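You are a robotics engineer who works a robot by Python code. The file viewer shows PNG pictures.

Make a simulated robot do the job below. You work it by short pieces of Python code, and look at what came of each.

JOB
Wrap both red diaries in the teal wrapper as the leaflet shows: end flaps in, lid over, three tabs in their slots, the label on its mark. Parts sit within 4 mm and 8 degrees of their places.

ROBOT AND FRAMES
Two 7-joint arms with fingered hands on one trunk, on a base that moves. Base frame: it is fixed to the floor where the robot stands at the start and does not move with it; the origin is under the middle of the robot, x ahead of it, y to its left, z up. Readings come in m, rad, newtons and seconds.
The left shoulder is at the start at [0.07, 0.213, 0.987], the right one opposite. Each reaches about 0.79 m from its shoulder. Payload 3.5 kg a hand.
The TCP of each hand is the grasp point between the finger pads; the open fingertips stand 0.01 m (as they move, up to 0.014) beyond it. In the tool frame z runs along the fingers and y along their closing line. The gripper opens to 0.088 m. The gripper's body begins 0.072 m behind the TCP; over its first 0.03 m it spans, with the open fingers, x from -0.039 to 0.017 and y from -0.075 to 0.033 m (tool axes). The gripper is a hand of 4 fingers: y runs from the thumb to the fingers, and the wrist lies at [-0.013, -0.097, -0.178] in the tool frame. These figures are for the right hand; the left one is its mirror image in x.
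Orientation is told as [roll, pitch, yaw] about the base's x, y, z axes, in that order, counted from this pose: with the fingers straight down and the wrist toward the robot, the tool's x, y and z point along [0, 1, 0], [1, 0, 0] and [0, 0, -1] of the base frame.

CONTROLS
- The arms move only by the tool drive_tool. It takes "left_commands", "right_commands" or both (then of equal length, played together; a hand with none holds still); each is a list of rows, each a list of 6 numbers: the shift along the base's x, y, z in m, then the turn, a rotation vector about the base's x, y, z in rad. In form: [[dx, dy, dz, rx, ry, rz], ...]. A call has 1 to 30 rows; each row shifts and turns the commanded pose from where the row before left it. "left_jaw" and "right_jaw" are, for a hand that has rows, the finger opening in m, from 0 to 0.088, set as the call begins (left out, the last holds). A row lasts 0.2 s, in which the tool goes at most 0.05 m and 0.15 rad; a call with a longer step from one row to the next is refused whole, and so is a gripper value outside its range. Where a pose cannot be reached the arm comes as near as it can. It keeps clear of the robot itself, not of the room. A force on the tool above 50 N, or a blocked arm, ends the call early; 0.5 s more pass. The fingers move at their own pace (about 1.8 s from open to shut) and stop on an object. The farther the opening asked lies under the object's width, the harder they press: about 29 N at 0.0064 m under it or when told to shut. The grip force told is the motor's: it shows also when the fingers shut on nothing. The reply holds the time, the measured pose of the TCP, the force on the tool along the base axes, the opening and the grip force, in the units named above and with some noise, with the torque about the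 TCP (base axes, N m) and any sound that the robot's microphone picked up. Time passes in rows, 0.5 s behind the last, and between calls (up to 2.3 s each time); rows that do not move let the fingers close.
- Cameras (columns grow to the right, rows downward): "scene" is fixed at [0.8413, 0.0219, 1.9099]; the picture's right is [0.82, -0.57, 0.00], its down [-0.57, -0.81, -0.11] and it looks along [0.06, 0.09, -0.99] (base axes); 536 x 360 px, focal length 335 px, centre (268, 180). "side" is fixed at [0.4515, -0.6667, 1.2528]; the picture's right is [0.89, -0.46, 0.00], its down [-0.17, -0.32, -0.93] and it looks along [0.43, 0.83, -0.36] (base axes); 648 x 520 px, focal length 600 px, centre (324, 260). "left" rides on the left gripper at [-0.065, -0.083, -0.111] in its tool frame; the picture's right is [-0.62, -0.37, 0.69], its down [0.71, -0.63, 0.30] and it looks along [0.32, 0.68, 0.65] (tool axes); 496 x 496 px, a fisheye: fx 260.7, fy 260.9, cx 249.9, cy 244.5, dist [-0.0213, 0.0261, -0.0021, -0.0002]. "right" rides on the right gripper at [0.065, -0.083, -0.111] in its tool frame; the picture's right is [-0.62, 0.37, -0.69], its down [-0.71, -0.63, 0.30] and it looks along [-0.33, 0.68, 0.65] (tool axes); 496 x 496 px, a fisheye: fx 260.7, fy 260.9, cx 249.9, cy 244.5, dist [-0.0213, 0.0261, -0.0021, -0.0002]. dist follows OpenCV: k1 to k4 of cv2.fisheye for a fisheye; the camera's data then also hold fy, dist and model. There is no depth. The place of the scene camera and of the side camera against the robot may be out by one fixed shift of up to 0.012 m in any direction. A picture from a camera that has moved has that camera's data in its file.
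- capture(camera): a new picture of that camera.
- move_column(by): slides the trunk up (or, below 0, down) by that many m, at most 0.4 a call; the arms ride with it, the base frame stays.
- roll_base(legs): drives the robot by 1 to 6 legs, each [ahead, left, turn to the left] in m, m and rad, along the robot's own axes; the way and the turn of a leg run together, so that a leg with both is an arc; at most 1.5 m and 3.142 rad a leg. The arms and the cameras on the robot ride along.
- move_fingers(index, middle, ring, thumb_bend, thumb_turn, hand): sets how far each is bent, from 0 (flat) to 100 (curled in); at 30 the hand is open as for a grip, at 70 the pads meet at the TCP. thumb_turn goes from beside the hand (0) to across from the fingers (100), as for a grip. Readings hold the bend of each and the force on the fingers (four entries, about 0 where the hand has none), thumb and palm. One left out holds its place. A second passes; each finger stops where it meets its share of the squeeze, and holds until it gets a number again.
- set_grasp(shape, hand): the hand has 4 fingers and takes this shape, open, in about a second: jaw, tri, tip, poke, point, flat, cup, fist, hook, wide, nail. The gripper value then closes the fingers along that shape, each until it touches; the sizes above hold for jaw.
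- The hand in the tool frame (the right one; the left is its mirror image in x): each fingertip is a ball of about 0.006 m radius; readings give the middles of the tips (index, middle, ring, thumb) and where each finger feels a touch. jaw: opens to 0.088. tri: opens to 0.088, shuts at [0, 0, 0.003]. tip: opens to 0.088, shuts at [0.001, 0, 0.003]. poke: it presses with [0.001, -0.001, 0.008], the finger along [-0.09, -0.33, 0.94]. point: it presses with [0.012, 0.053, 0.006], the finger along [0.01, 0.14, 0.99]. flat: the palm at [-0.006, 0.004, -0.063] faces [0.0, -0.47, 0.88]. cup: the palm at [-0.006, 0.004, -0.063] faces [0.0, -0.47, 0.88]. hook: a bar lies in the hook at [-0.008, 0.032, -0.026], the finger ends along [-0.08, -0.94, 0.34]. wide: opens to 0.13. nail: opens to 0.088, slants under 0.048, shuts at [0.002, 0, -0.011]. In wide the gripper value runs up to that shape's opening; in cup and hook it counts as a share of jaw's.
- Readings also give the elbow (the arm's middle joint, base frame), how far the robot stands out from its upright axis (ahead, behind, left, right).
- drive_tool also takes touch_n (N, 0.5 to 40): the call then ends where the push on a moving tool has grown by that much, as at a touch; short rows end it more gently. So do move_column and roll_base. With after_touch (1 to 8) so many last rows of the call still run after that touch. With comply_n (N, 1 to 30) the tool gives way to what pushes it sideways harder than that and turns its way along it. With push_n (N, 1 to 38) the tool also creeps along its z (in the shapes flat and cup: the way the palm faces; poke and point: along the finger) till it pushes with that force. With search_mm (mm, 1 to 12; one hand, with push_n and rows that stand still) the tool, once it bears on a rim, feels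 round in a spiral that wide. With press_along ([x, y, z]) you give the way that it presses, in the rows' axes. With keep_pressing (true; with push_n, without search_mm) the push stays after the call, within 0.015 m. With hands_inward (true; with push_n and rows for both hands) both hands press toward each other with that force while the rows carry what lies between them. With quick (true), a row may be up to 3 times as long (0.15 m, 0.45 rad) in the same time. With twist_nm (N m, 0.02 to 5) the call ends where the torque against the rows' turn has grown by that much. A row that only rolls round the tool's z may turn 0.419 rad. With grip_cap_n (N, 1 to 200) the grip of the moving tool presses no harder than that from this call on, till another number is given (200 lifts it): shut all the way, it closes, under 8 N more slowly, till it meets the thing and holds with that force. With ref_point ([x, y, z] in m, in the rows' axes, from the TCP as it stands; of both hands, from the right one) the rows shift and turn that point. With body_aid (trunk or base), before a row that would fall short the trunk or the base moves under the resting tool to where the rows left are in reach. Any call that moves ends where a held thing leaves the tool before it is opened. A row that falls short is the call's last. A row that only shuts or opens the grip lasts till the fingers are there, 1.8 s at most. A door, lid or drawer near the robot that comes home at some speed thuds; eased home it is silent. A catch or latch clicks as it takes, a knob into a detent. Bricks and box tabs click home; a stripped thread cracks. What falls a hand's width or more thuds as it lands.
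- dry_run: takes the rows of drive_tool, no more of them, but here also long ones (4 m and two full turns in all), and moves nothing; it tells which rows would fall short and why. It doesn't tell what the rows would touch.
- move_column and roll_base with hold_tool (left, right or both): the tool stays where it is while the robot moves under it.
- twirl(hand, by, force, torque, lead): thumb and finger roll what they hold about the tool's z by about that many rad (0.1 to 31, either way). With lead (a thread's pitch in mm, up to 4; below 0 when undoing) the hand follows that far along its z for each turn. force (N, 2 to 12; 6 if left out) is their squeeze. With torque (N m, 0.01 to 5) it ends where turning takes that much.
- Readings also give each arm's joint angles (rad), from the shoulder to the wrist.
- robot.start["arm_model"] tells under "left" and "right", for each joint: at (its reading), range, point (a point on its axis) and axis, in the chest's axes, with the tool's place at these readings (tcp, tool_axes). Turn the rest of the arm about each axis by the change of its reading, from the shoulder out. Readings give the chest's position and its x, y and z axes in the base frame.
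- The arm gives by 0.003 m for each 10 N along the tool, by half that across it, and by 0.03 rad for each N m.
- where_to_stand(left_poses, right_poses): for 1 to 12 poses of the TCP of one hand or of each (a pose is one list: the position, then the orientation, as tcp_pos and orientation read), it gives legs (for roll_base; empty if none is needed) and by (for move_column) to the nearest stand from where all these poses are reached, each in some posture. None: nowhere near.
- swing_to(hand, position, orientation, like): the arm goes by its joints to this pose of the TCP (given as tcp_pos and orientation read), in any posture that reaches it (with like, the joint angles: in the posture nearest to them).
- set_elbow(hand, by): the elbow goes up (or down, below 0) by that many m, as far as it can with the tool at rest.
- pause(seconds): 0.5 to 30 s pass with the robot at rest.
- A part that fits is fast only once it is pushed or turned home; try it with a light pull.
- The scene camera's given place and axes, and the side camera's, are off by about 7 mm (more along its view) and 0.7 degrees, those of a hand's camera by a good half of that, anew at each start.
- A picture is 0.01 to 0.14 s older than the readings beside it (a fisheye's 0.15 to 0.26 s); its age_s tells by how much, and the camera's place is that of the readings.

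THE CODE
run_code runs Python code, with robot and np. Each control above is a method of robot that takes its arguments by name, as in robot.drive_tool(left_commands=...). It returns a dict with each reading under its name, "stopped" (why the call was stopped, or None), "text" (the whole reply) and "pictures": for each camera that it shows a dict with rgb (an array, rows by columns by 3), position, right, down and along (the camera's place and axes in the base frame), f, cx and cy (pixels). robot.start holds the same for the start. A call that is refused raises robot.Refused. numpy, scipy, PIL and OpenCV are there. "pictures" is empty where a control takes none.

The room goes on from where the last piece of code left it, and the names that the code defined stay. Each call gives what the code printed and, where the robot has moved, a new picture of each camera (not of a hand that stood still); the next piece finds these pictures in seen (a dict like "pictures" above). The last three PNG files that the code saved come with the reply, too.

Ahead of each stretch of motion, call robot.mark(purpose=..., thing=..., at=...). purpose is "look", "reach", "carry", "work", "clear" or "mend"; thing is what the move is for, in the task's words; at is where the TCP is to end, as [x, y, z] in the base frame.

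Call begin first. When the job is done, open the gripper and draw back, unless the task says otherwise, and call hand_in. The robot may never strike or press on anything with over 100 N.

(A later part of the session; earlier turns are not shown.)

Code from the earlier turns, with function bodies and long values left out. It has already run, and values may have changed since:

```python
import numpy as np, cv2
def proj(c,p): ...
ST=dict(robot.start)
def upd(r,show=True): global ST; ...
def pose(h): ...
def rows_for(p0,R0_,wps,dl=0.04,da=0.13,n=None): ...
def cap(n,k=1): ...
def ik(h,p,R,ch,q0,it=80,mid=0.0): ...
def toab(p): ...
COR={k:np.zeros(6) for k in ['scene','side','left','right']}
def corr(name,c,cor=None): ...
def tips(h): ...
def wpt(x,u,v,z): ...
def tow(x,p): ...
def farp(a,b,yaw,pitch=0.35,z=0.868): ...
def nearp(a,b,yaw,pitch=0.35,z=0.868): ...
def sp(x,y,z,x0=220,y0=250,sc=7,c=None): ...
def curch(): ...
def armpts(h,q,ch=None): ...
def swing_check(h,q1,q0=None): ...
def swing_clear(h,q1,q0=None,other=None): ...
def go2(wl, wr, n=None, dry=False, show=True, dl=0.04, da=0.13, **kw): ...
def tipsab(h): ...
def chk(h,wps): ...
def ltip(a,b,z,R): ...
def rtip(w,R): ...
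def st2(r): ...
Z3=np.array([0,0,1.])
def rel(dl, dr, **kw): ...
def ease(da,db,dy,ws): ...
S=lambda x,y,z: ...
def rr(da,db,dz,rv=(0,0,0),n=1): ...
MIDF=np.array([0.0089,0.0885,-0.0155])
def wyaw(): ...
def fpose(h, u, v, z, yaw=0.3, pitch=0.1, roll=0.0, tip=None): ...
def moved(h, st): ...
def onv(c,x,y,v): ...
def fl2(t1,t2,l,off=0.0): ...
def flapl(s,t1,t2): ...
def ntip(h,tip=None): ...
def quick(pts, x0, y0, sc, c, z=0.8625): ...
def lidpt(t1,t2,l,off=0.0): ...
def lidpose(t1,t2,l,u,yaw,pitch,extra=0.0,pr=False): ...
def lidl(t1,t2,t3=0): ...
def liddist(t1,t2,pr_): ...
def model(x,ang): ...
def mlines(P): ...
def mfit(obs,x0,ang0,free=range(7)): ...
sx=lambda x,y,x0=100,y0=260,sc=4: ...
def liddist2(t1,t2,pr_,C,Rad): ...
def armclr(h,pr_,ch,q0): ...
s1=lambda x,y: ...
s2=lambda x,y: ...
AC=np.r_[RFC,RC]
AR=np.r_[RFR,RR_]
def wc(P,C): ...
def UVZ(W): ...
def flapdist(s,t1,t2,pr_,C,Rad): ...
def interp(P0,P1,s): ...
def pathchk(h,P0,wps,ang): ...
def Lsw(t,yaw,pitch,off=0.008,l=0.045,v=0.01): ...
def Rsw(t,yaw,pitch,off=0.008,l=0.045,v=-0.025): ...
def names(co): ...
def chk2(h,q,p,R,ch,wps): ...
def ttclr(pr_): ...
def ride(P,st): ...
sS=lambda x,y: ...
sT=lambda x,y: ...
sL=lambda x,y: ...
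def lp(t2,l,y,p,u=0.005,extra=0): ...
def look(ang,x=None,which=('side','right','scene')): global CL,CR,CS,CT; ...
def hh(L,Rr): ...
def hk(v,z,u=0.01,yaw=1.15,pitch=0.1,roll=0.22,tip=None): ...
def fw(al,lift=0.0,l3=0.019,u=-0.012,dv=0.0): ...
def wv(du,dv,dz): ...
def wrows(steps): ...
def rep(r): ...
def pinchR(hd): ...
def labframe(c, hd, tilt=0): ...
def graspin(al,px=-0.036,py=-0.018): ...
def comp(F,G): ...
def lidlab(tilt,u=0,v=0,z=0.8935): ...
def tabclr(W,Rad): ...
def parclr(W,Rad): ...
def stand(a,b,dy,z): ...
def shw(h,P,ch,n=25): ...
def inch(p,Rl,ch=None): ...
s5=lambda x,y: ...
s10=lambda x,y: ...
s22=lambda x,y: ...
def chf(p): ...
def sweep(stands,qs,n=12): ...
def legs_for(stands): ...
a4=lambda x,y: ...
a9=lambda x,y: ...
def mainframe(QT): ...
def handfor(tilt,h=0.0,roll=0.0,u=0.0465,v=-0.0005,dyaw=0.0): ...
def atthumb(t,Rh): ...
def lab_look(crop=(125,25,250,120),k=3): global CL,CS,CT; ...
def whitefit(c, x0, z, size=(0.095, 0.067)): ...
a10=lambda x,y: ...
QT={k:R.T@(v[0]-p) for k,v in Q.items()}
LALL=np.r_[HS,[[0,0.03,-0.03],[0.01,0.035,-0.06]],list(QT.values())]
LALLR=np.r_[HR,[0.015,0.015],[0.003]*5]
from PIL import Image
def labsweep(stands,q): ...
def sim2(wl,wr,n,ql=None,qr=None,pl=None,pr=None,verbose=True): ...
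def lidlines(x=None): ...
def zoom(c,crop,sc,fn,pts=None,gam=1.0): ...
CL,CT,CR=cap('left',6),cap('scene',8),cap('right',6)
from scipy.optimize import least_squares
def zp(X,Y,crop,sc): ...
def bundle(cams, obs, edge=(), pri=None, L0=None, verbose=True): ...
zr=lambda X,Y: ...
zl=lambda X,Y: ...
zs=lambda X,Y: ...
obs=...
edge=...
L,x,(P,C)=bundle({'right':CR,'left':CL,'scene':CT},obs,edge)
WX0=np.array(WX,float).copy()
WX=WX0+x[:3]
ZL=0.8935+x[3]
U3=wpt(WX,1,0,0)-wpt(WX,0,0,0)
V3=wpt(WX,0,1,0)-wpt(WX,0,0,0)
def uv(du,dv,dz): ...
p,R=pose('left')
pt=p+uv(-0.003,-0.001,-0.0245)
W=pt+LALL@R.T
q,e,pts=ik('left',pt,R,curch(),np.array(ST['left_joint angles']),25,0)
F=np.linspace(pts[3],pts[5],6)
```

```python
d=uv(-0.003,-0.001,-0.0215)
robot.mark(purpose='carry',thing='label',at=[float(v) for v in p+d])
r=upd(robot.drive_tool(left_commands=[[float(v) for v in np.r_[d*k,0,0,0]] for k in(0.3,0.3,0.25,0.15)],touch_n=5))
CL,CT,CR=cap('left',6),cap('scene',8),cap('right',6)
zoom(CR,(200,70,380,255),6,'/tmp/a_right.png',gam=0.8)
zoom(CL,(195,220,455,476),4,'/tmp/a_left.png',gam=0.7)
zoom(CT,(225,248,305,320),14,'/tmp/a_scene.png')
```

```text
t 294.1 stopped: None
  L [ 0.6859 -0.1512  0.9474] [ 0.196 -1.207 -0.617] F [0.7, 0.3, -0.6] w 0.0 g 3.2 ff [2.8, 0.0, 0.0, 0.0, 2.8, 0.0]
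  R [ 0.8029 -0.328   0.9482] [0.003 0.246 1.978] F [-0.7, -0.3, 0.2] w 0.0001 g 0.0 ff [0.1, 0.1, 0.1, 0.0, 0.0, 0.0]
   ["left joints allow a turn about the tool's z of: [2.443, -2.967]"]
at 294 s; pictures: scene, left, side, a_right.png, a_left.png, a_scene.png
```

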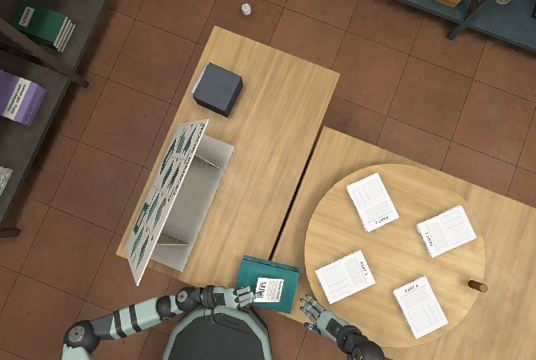

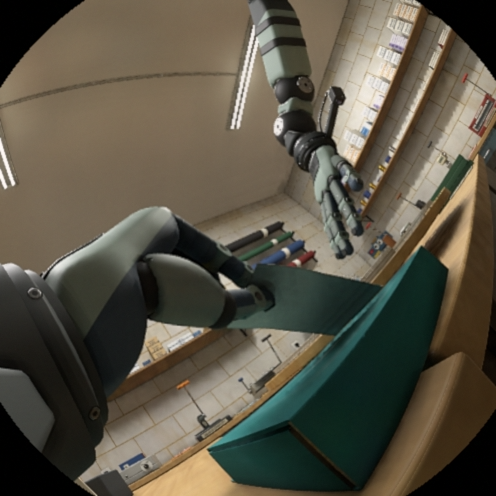

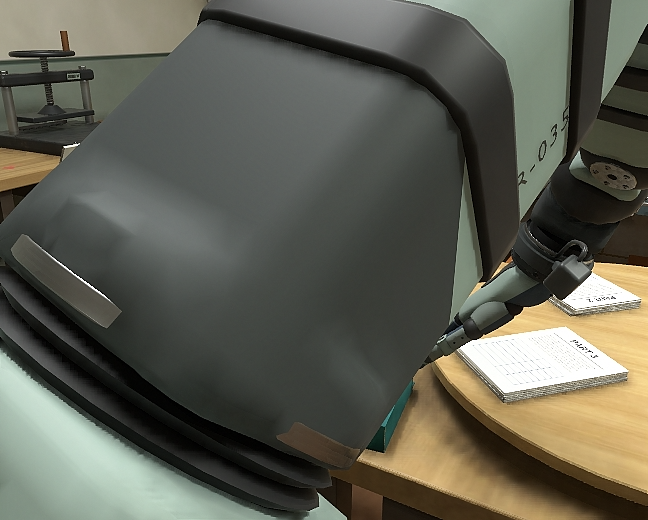

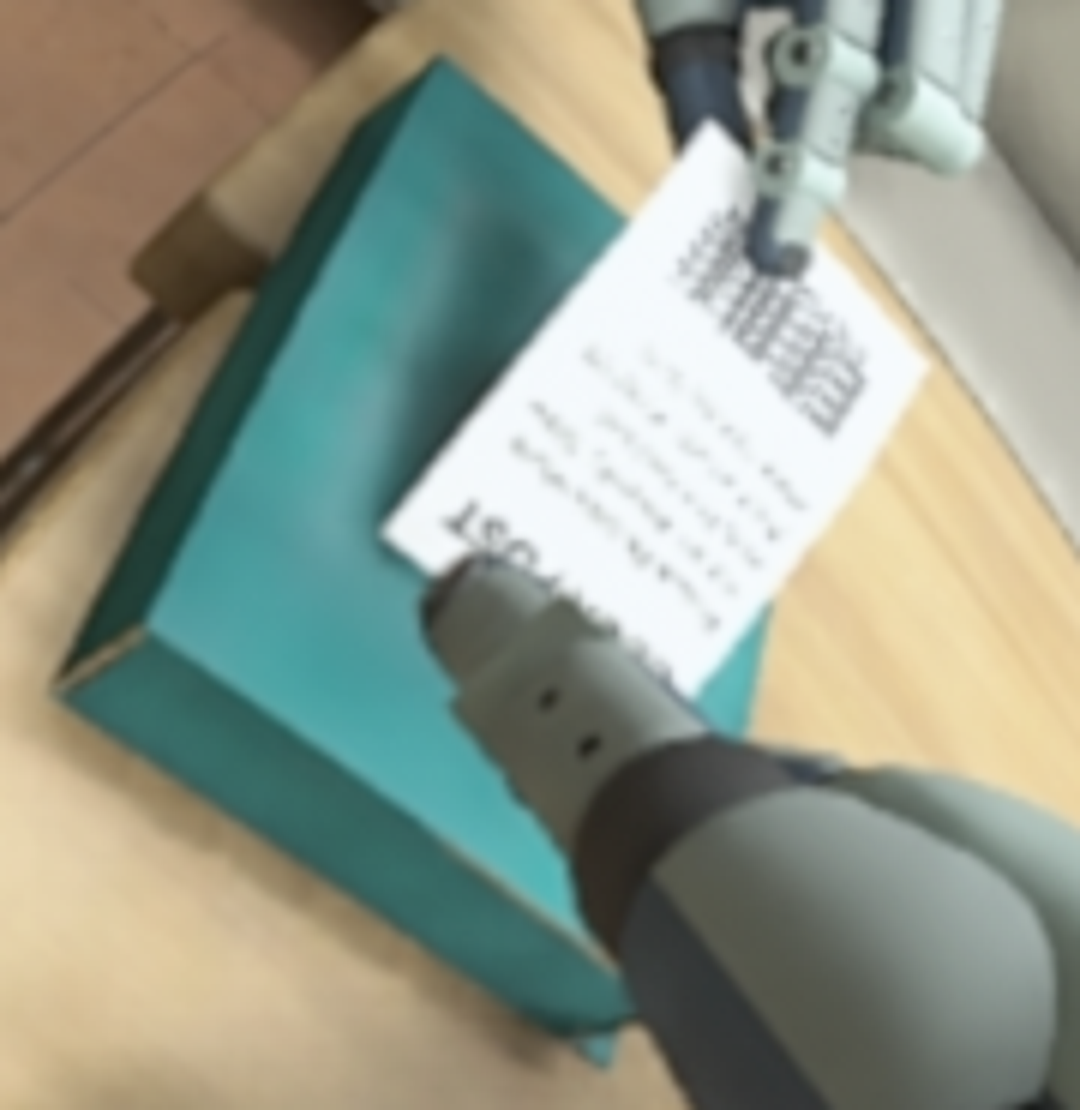

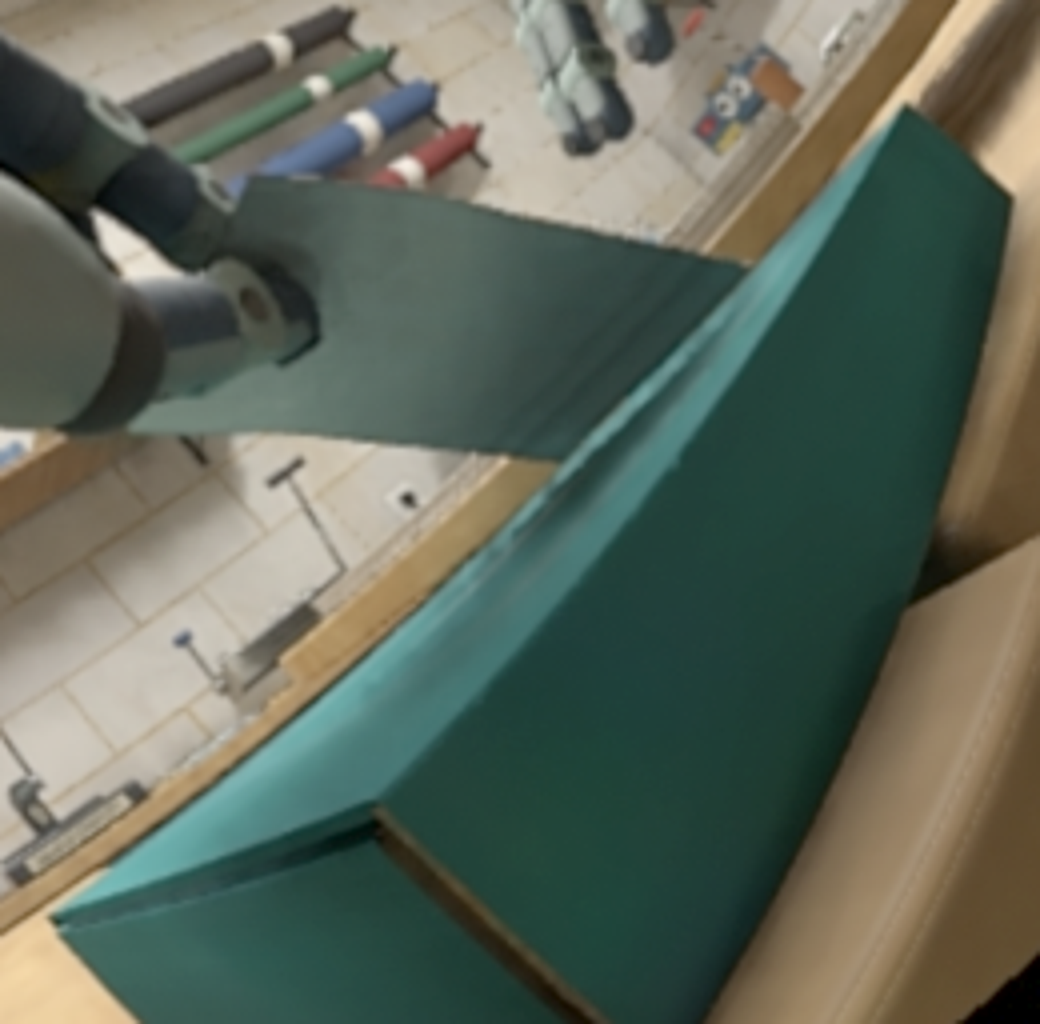

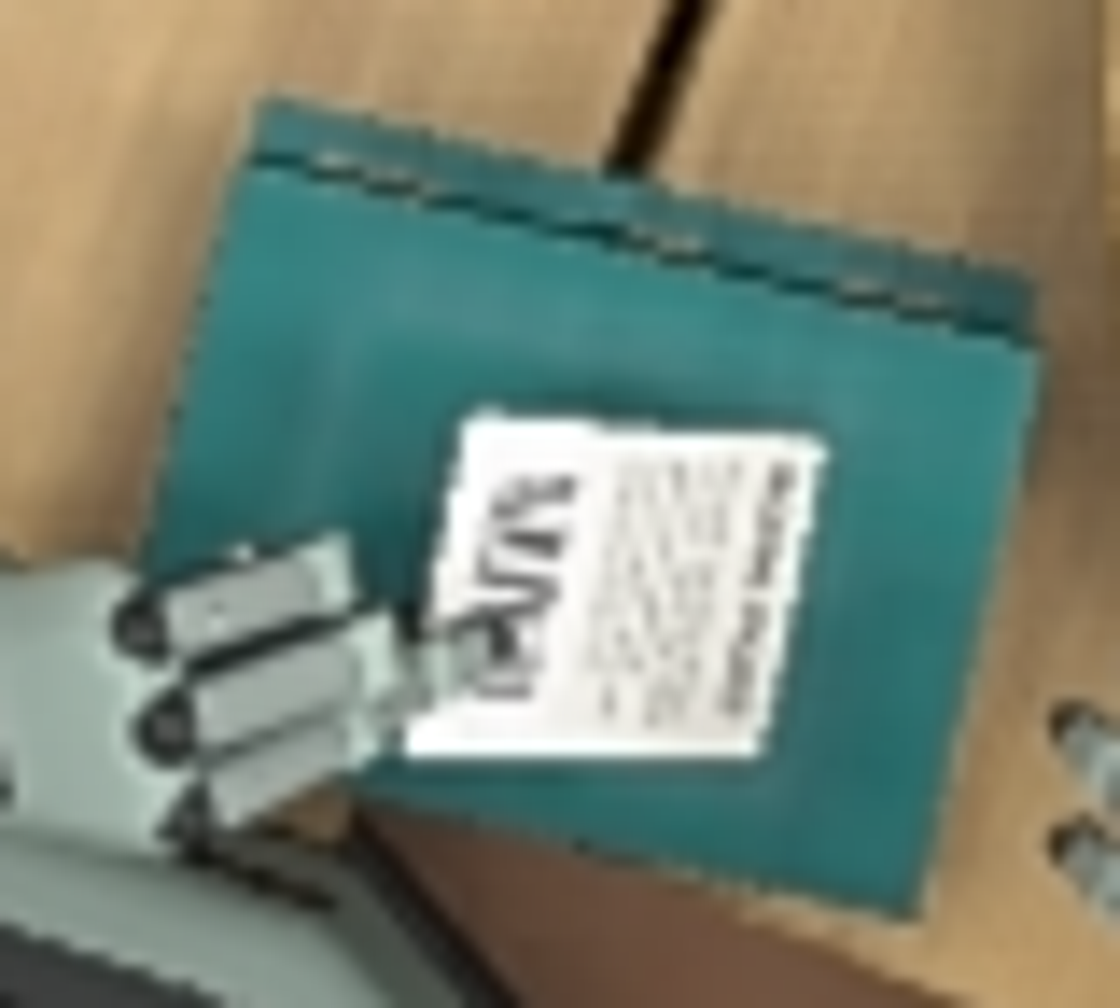

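```python
WXs=WX.copy();WX=WX0.copy()
zl=lambda X,Y:zp(X,Y,(195,220),4)
RL_=[('right','NL',zr(443,55)),('right','NR',zr(148,625))]
SL_=[('scene','FL',zs(243,165)),('scene','FR',zs(1045,350)),('scene','NR',zs(918,917))]
obs=RL_+SL_+[('right','i2',zr(379,536)),('right','o2',zr(710,117)),('right','o1',zr(931,363)),
('left','NR',zl(905,105)),('left','NL',zl(378,803)),('left','FL',zl(50,915)),('left','i2',zl(750,266)),('left','i1',zl(558,463)),('left','o2',zl(250,177)),
('scene','i1',zs(827,441)),('scene','i2',zs(760,757)),('scene','o1',zs(466,415)),('scene','o2',zs(400,755))]
edge=[('right',('NR','FR'),zr(590,945)),('right',('NL','FL'),zr(625,217)),('right',('FL','FR'),zr(750,720)),('right',('FL','FR'),zr(772,610)),('scene',('NL','FL'),zs(143,550)),('scene',('NL','NR'),zs(620,848)),('right',('i1','o1'),zr(697,697))]
L,x,(P,C)=bundle({'right':CR,'left':CL,'scene':CT},obs,edge)
print('width',np.linalg.norm(L['i1']-L['i2']),np.linalg.norm(L['o1']-L['o2']),'len',np.linalg.norm(L['i1']-L['o1']),np.linalg.norm(L['i2']-L['o2']))
WX=WXs
```

```text
cost 11.8 lid [ 1.7 -0.5  5.  -2.6 -0.1 -0.4]
right [ 0.4  0.4  0.7 -0.8  0.   0.9]
left [-1.6 -3.2  0.1 -4.1  2.   3.8]
scene [ 0.2 -0.4  0.2 -0.2  2.3  3.1]
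i1 [ 46.7 -34.2   3.9] +- [0.8 0.7 0.7] start [ 43.6 -33.7  -0.9]
i2 [47.6 32.7  4.2] +- [0.7 0.5 0.5] start [43.2 31.7 -1. ]
o1 [-30.  -32.3  61.5] +- [1.1 0.9 1. ] start [-32.4 -33.2  60.6]
o2 [-28.   33.6  62.8] +- [0.7 0.6 0.6] start [-31.   32.1  58.7]
[ 0.4 -0.1 -0.3  0.2 -0.2 -0.5 -0.6  0.3 -0.5  1.6  1.3 -0.3 -0.4  0.   0.  -0.1 -0.4  1.  -0.3 -0.4 -0.2  0.8  1.1 -0.2 -0.  -0.3 -0.1 -0.3  0.1 -1.   0.1
 -0.7  0.2 -0.2 -0.  -1.2  0.5  0.2 -0.1  0.3  1.2  1.3 -0.5]
width 0.0668911798003937 0.06594639556571763 len 0.09592121048012345 0.09564890333816985
at 294 s; pictures: none, as the robot has not moved
```

```python
WX=WX0+x[:3];ZL=0.8935+x[3];print(WX,ZL)
RH=fpose('right',0.035,0.0,ZL+0.024,1.25,0.25);RPIN=fpose('right',0.035,0.0,ZL+0.004,1.25,0.25)
p,R=pose('left')
Q=sim2([(p-0.005*Z3,R),None,None],[None,RH,RPIN],[2,5,2])
W=RPIN[0]+AC@RPIN[1].T;print(np.c_[UVZ(W),AR].round(3));print(ttclr(RPIN),MIDF)
print(UVZ(np.array(tips('right'))))
```

```text
[ 0.0711 -0.0341  1.4314] 0.8908907400360042
{'lerr': -0.0, 'lmarg': 0.812, 'ltab': 0.008, 'lpar': -0.003, 'lleaf': 0.104, 'rerr': -0.0, 'rmarg': 0.563, 'rtab': 0.074, 'rpar': 0.043, 'rleaf': 0.365, 'tt': 0.032, 'hh': 0.115} [ 0.88  0.66  1.74  1.69 -0.4  -0.28 -2.16] [ 2.4   0.29 -0.05  1.53 -0.32 -0.83 -1.35]
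{'lerr': -0.0, 'lmarg': 0.819, 'ltab': 0.008, 'lpar': -0.003, 'lleaf': 0.104, 'rerr': -0.0, 'rmarg': 0.571, 'rtab': 0.048, 'rpar': 0.015, 'rleaf': 0.294, 'tt': 0.035, 'hh': 0.06} [ 0.88  0.66  1.74  1.69 -0.4  -0.28 -2.16] [ 2.36  0.19  0.06  1.6  -0.29 -0.69 -1.26]
{'lerr': -0.0, 'lmarg': 0.819, 'ltab': 0.008, 'lpar': -0.003, 'lleaf': 0.104, 'rerr': -0.0, 'rmarg': 0.584, 'rtab': 0.028, 'rpar': -0.005, 'rleaf': 0.292, 'tt': 0.055, 'hh': 0.056} [ 0.88  0.66  1.74  1.69 -0.4  -0.28 -2.16] [ 2.31  0.18  0.05  1.59 -0.29 -0.64 -1.27]
[[ 0.04   0.021  0.898  0.007]
 [ 0.047  0.024  0.911  0.008]
 [ 0.062  0.029  0.93   0.01 ]
 [ 0.087  0.038  0.963  0.012]
 [ 0.034 -0.     0.896  0.007]
 [ 0.042  0.002  0.908  0.008]
 [ 0.056  0.008  0.929  0.01 ]
 [ 0.045 -0.016  0.901  0.007]
 [ 0.053 -0.014  0.913  0.008]
 [ 0.067 -0.008  0.934  0.01 ]
 [ 0.054  0.052  0.928  0.01 ]
 [ 0.069  0.059  0.945  0.012]
 [ 0.091  0.06   0.97   0.016]
 [ 0.114  0.052  0.995  0.025]
 [ 0.144  0.037  1.037  0.037]
 [ 0.149  0.119  1.036  0.027]
 [ 0.145  0.088  1.037  0.014]
 [ 0.081  0.03   0.963  0.013]
 [ 0.169  0.04   1.098  0.045]]
(np.float64(0.055), np.int64(9)) [ 0.0089  0.0885 -0.0155]
[[ 0.1057  0.025   0.9465]
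 [ 0.1008  0.0047  0.9422]
 [ 0.1121 -0.0115  0.9471]
 [ 0.1211  0.0562  0.9749]]
at 294 s; pictures: none, as the robot has not moved
```

```python
robot.mark(purpose='carry',thing='label',at=[float(v) for v in p-0.005*Z3])
r=upd(robot.drive_tool(left_commands=[[0,0,-0.003,0,0,0],[0,0,-0.002,0,0,0]],touch_n=5))
if not r['stopped']:
    pr_,Rr_=pose('right');rowsR=rows_for(pr_,Rr_,[(RH[0],RH[1],8)])
    robot.mark(purpose='carry',thing='label',at=[float(v) for v in RH[0]])
    r=upd(robot.drive_tool(left_commands=[[0]*6]*len(rowsR),right_commands=rowsR,left_jaw=0.068))
print(UVZ(np.array(tips('left'))),UVZ(np.array(tips('right'))))
CL,CT,CR=cap('left',6),cap('scene',8),cap('right',6)
zoom(CR,(170,60,390,270),5,'/tmp/a_right.png',gam=0.8)
zoom(CL,(195,220,455,476),4,'/tmp/a_left.png',gam=0.7)
zoom(CT,(225,248,305,320),14,'/tmp/a_scene.png')
```

```text
t 294.8 stopped: None
  L [ 0.687  -0.1527  0.9431] [ 0.196 -1.207 -0.615] F [-0.5, -0.8, 0.1] w 0.0 g 3.5 ff [2.7, 0.1, 0.0, 0.0, 2.8, 0.0]
  R [ 0.8029 -0.328   0.9481] [0.003 0.246 1.978] F [0.0, 0.1, -0.3] w 0.0001 g 0.0 ff [0.0, 0.0, 0.0, 0.0, 0.0, 0.1]
   ["left joints allow a turn about the tool's z of: [2.443, -2.967]"]
t 297.6 stopped: None
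  L [ 0.6877 -0.1531  0.9421] [ 0.196 -1.207 -0.615] F [0.1, -1.0, 0.0] w 0.0676 g 0.1 ff [0.0, 0.0, 0.1, 0.1, 0.8, 0.0]
  R [ 0.7636 -0.2768  0.9213] [-0.001  0.257  1.967] F [-0.2, -0.5, -0.9] w 0.0001 g 0.0 ff [0.1, 0.0, 0.0, 0.0, 0.1, 0.0]
   ["left joints allow a turn about the tool's z of: [2.443, -2.967]", "right joints allow a turn about the tool's z of: [1.92, -2.793]"]
[[-0.006   0.0076  0.9775]
 [-0.0606  0.0226  0.9528]
 [-0.0742  0.012   0.954 ]
 [-0.0368  0.0161  0.9001]] [[ 0.0415  0.02    0.9187]
 [ 0.0369 -0.0004  0.9144]
 [ 0.0482 -0.0165  0.9194]
 [ 0.0563  0.0513  0.9473]]
at 298 s; pictures: scene, right, left, side, a_right.png, a_left.png, a_scene.png
```

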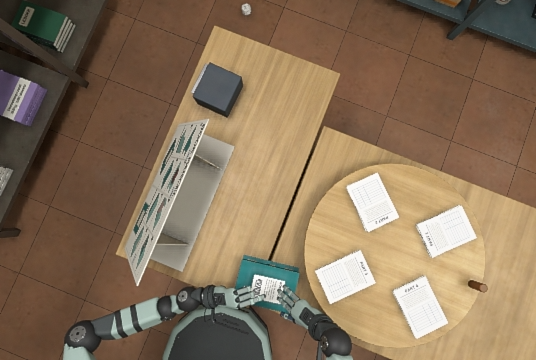

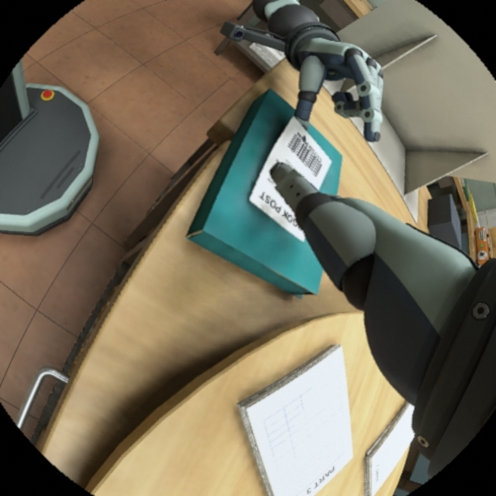

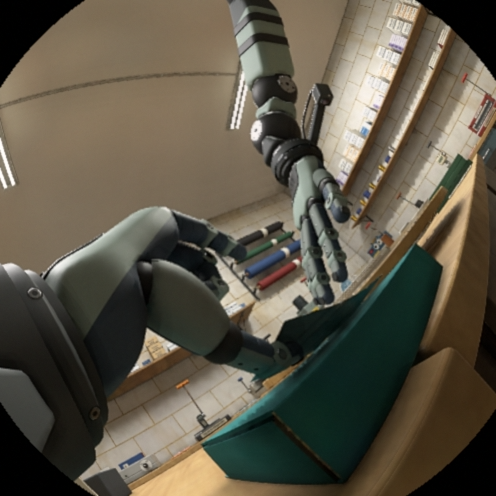

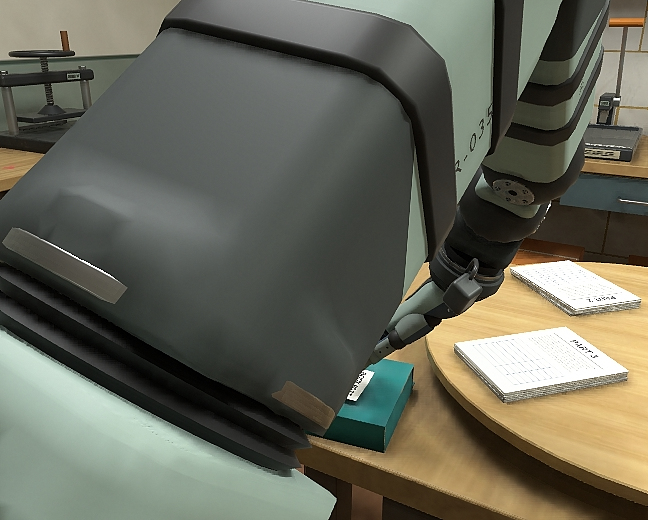

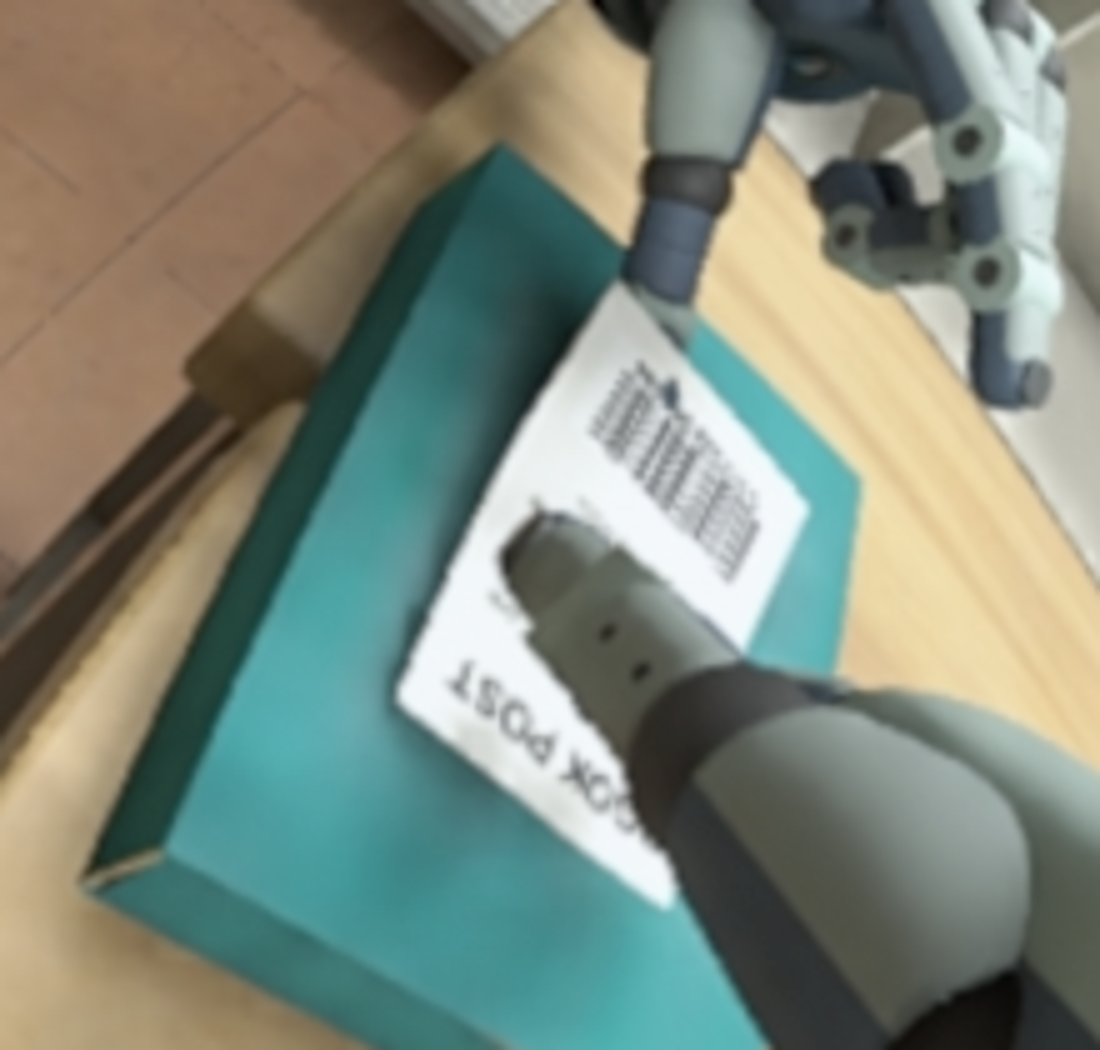

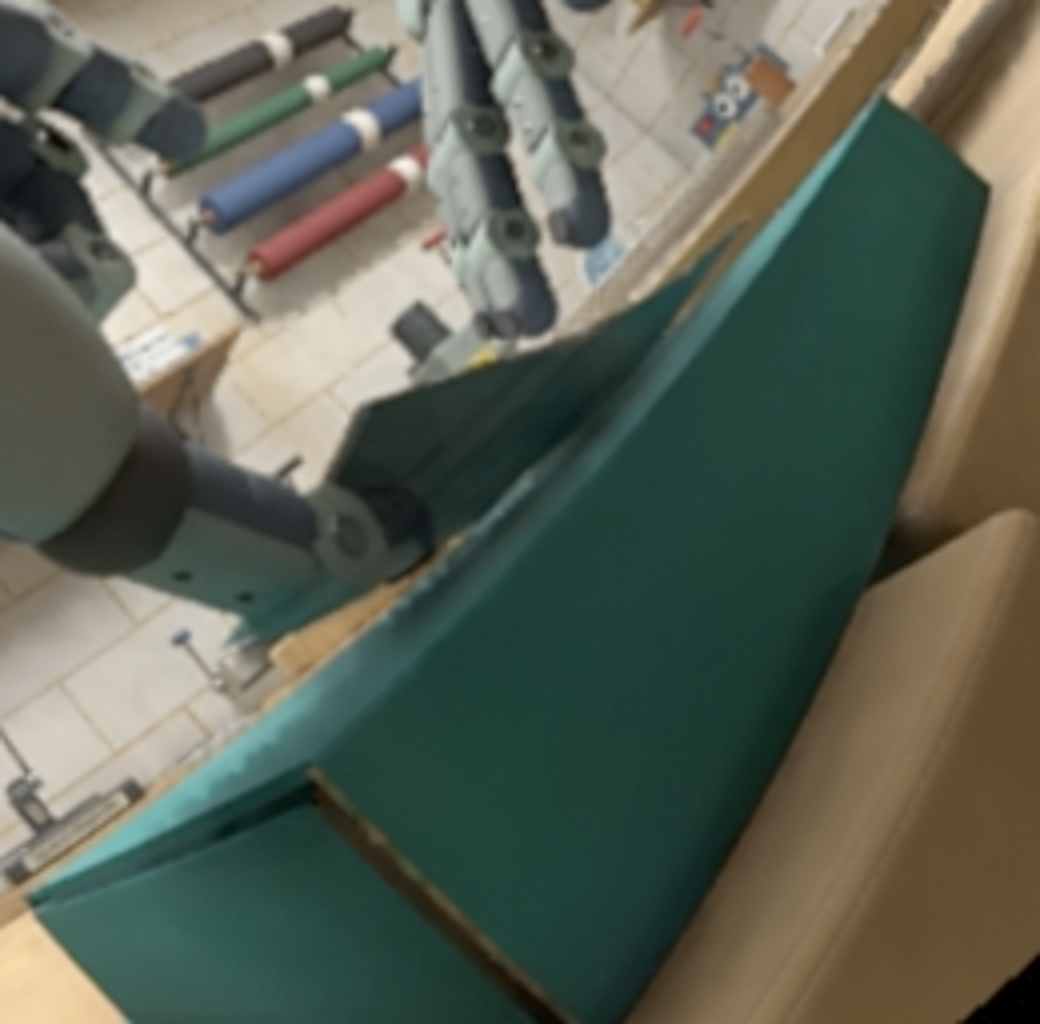

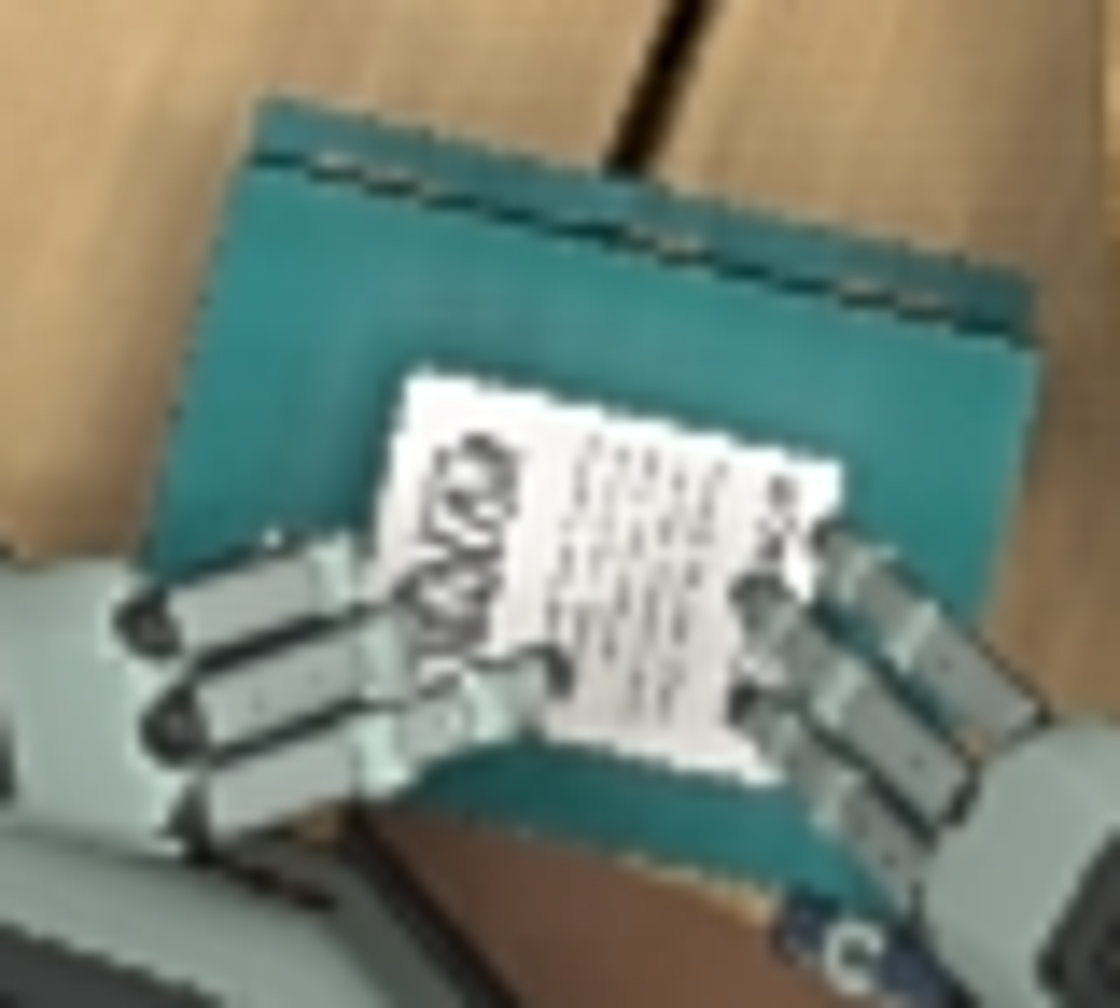

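```python
zoom(CR,(170,60,400,310),4,'/tmp/a_right.png',gam=0.8)
zoom(CL,(240,255,400,400),7,'/tmp/a_left.png',gam=0.5)
zoom(CR,(275,95,340,165),14,'/tmp/a_scene.png',gam=1.0)
print(ST['left_touch'],ST['left_finger forces'] if 'left_finger forces' in ST else None)
WXs=WX.copy();WX=WX0.copy()
zr=lambda X,Y:zp(X,Y,(170,60),5)
obs=[('right','NL',zr(503,143)),('right','NR',zr(166,850)),('right','FL',zr(861,475))]+SL_[:2]+[('right','i2',zr(393,700)),('right','i1',zr(668,910)),('right','o2',zr(620,282)),('right','o1',zr(808,508)),
('left','NR',zl(882,93)),('left','NL',zl(312,768)),('left','FL',zl(27,900)),('left','i2',zl(750,218)),('left','o2',zl(360,408)),('left','o1',zl(225,645)),
('scene','i1',zs(843,465)),('scene','o1',zs(412,370))]
edge=[('scene',('NL','FL'),zs(143,550)),('scene',('NL','NR'),zs(620,848)),('scene',('i2','o2'),zs(650,760)),('right',('NR','FR'),zr(510,1045))]
L0={'i1':[.048,-.033,.002],'i2':[.048,.033,.002],'o1':[-.047,-.033,.015],'o2':[-.047,.033,.015]}
L,x,(P,C)=bundle({'right':CR,'left':CL,'scene':CT},obs,edge,L0=L0)
print('width',np.linalg.norm(L['i1']-L['i2']),np.linalg.norm(L['o1']-L['o2']),'len',np.linalg.norm(L['i1']-L['o1']),np.linalg.norm(L['i2']-L['o2']))
WX=WXs
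```

```text
[None, None, None, [-0.0009, -0.0381, -0.0002]] [0.0, 0.0, 0.1, 0.1, 0.8, 0.0]
cost 6.8 lid [ 2.   0.1  3.7 -2.6  0.2 -1.2]
right [ 1.2  1.2 -0.6 -2.1 -1.4  2.8]
left [-1.5 -2.2 -0.9 -3.2  2.9  4.6]
scene [0.1 0.1 0.3 0.2 1.  0.5]
i1 [ 51.2 -27.8   1.3] +- [0.8 1.  1.3] start [ 48. -33.   2.]
i2 [50.8 38.5  5.2] +- [0.6 0.5 0.5] start [48. 33.  2.]
o1 [-42.1 -28.9  15. ] +- [0.5 0.7 0.4] start [-47. -33.  15.]
o2 [-42.   35.6  23.3] +- [0.6 0.6 0.4] start [-47.  33.  15.]
[ 0.2 -0.9  0.1 -0.1 -0.5  0.9 -0.4 -0.6 -0.4  0.7  0.5 -0.1  0.   0.1 -0.2  0.  -0.  -0.   0.2  0.5 -0.1 -0.3 -0.3  0.4  0.5 -0.2 -0.1 -0.  -0.   0.  -0.3
  0.1  0.1 -0.   0.9  0.2  0.6  0.3]
width 0.06639137112493196 0.0650612644381507 len 0.09436092977128041 0.09458036446479316
at 298 s; pictures: a_right.png, a_left.png, a_scene.png
```

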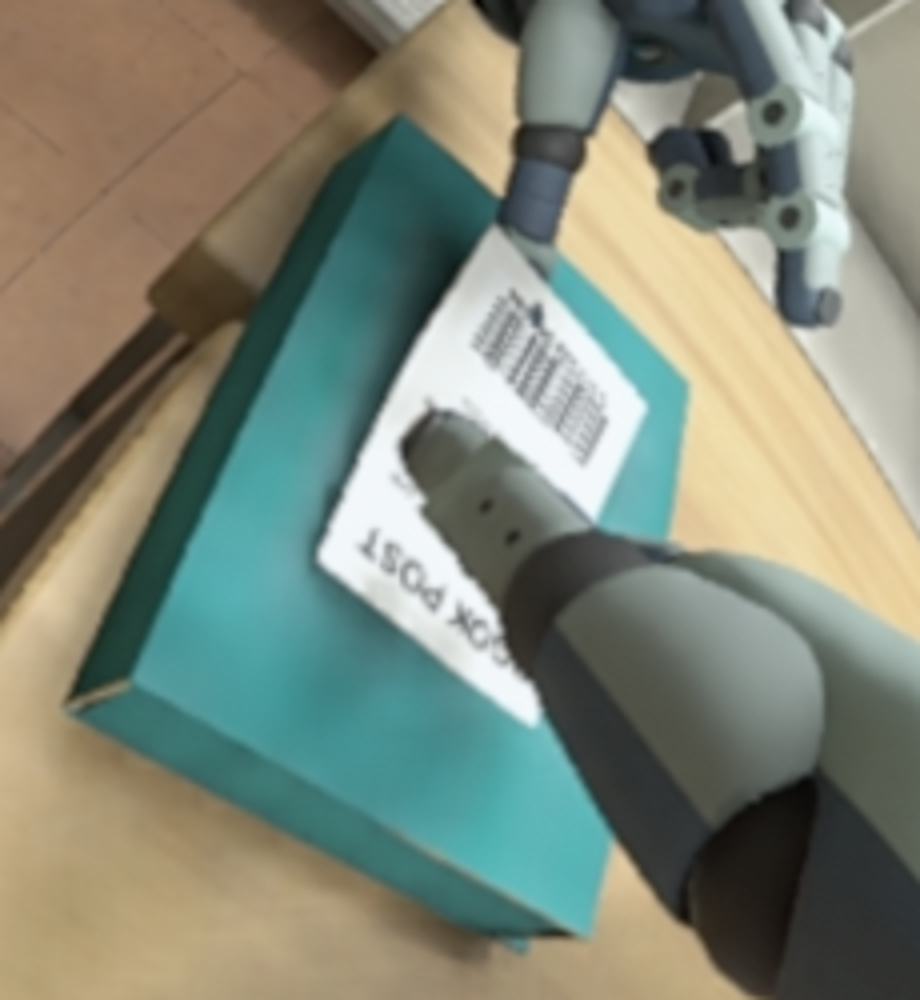

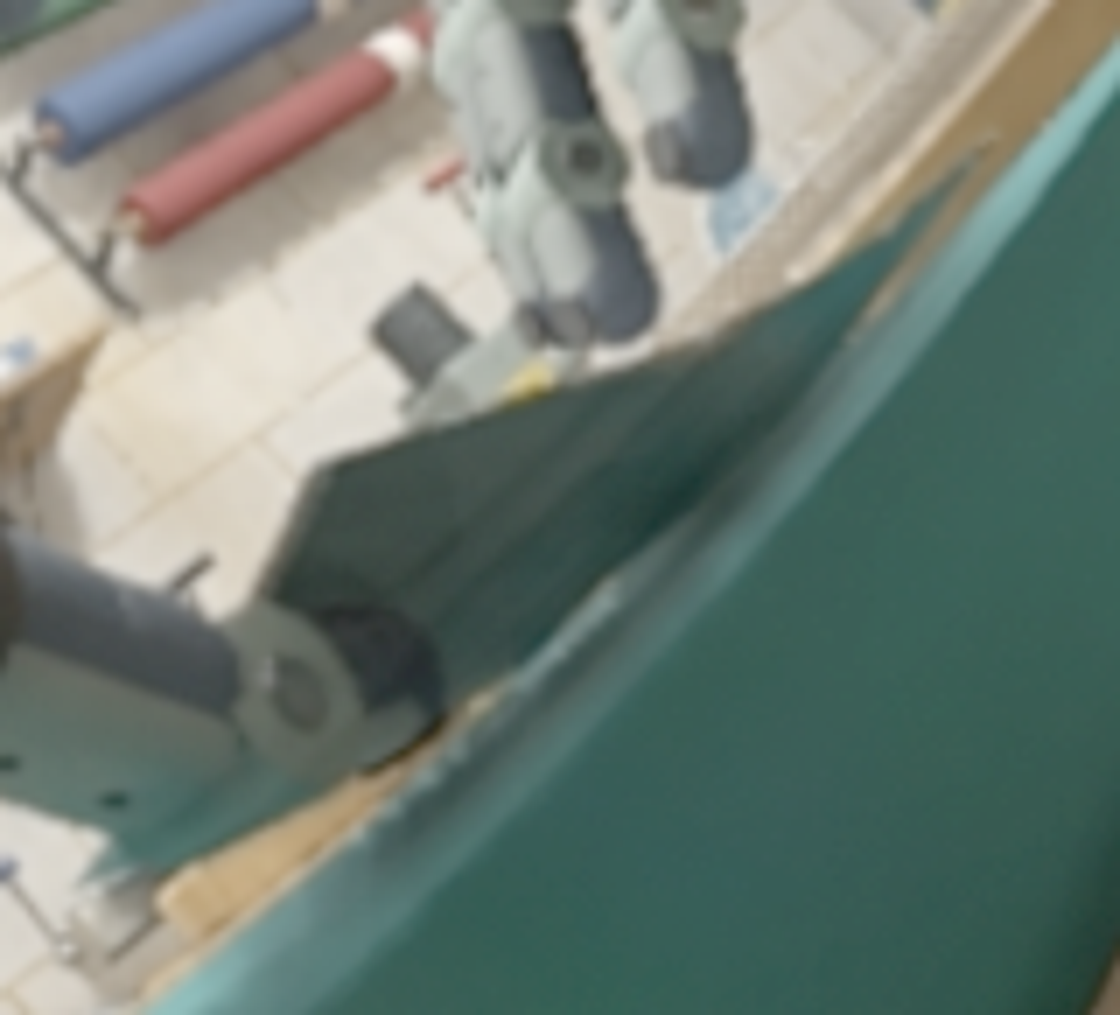

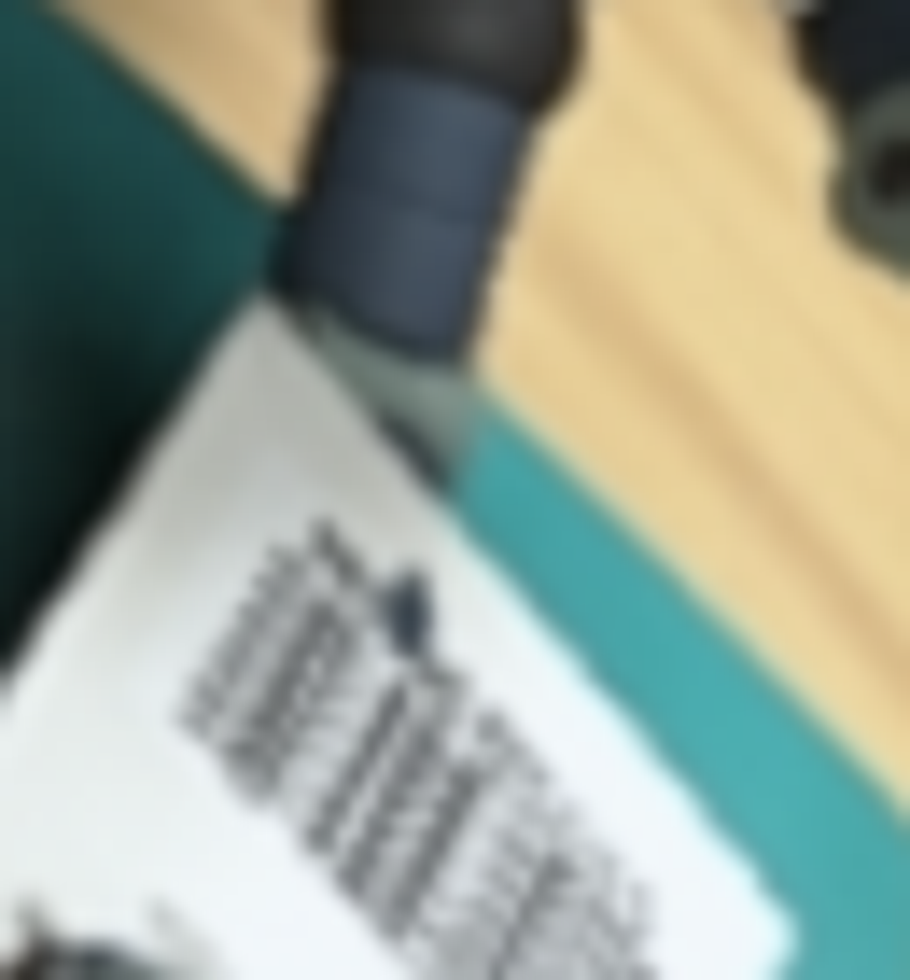

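```python
pr_,Rr_=pose('right');TT=(np.array(tips('right'))-pr_)@Rr_;print(TT.round(4))
for roll in(-0.3,-0.2,-0.1,0,0.1,0.2,0.3):
    P_=fpose('right',0.034,0.001,ZL+0.005,1.25,0.25,roll);W=P_[0]+AC@P_[1].T
    print(roll,(UVZ(P_[0]+TT@P_[1].T)-[0,0,ZL]).round(4).tolist(),ttclr(P_)[0])
```

```text
[[ 0.009   0.0777 -0.0177]
 [-0.0088  0.0893 -0.0163]
 [-0.0277  0.0826 -0.0197]
 [ 0.034   0.0472 -0.0393]]
-0.3 [[0.0391, 0.0214, 0.0046], [0.033, 0.001, 0.0055], [0.0425, -0.0138, 0.0157], [0.0545, 0.0584, 0.025]] 0.066
-0.2 [[0.0386, 0.0215, 0.0063], [0.033, 0.0009, 0.0055], [0.0431, -0.0145, 0.0141], [0.0538, 0.0569, 0.0296]] 0.063
-0.1 [[0.0382, 0.0214, 0.0081], [0.033, 0.0009, 0.0056], [0.0438, -0.015, 0.0123], [0.0532, 0.0549, 0.034]] 0.06
0 [[0.0378, 0.0211, 0.0098], [0.033, 0.0008, 0.0056], [0.0444, -0.0154, 0.0105], [0.0529, 0.0525, 0.0383]] 0.057
0.1 [[0.0375, 0.0207, 0.0115], [0.0331, 0.0007, 0.0056], [0.0449, -0.0155, 0.0087], [0.0527, 0.0497, 0.0423]] 0.054
0.2 [[0.0372, 0.0201, 0.0132], [0.0331, 0.0006, 0.0056], [0.0454, -0.0155, 0.0068], [0.0527, 0.0465, 0.0461]] 0.051
0.3 [[0.037, 0.0193, 0.0148], [0.0331, 0.0006, 0.0056], [0.0458, -0.0153, 0.005], [0.053, 0.0431, 0.0495]] 0.048
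at 298 s; pictures: none, as the robot has not moved
```

```python
RH2=fpose('right',0.032,0.001,ZL+0.019,1.25,0.25,-0.25)
d=uv(-0.004,-0.0052,0.0005)
rowsR=rows_for(pr_,Rr_,[(RH2[0],RH2[1],3)])
p,R=pose('left')
robot.mark(purpose='carry',thing='label',at=[float(v) for v in p+d])
r=upd(robot.drive_tool(left_commands=[[float(v) for v in np.r_[d/3,0,0,0]]]*3,right_commands=rowsR))
print(UVZ(np.array(tips('left'))),UVZ(np.array(tips('right'))))
CL,CT,CR=cap('left',6),cap('scene',8),cap('right',6)
zoom(CR,(170,60,400,330),4,'/tmp/a_right.png',gam=0.8)
zoom(CL,(195,220,455,476),4,'/tmp/a_left.png',gam=0.7)
zoom(CT,(225,248,305,320),14,'/tmp/a_scene.png')
```

```text
t 299.2 stopped: None
  L [ 0.6872 -0.1453  0.9424] [ 0.196 -1.208 -0.616] F [-0.1, 0.4, 0.7] w 0.0667 g 0.1 ff [0.1, 0.0, 0.0, 0.0, 0.9, 0.1]
  R [ 0.7632 -0.272   0.9163] [-0.253  0.246  1.97 ] F [-0.4, -0.6, 0.1] w 0.0001 g 0.0 ff [0.1, 0.1, 0.0, 0.1, 0.0, 0.0]
   ["left joints allow a turn about the tool's z of: [2.443, -2.967]", "right joints allow a turn about the tool's z of: [1.571, -2.094]"]
[[-0.0123  0.0029  0.9778]
 [-0.0668  0.0178  0.9531]
 [-0.0804  0.0072  0.9543]
 [-0.0392  0.0138  0.9071]] [[ 0.0369  0.0215  0.9118]
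 [ 0.0311  0.001   0.912 ]
 [ 0.0409 -0.0141  0.9214]
 [ 0.0522  0.0578  0.9335]]
at 299 s; pictures: scene, right, left, side, a_right.png, a_left.png, a_scene.png
```

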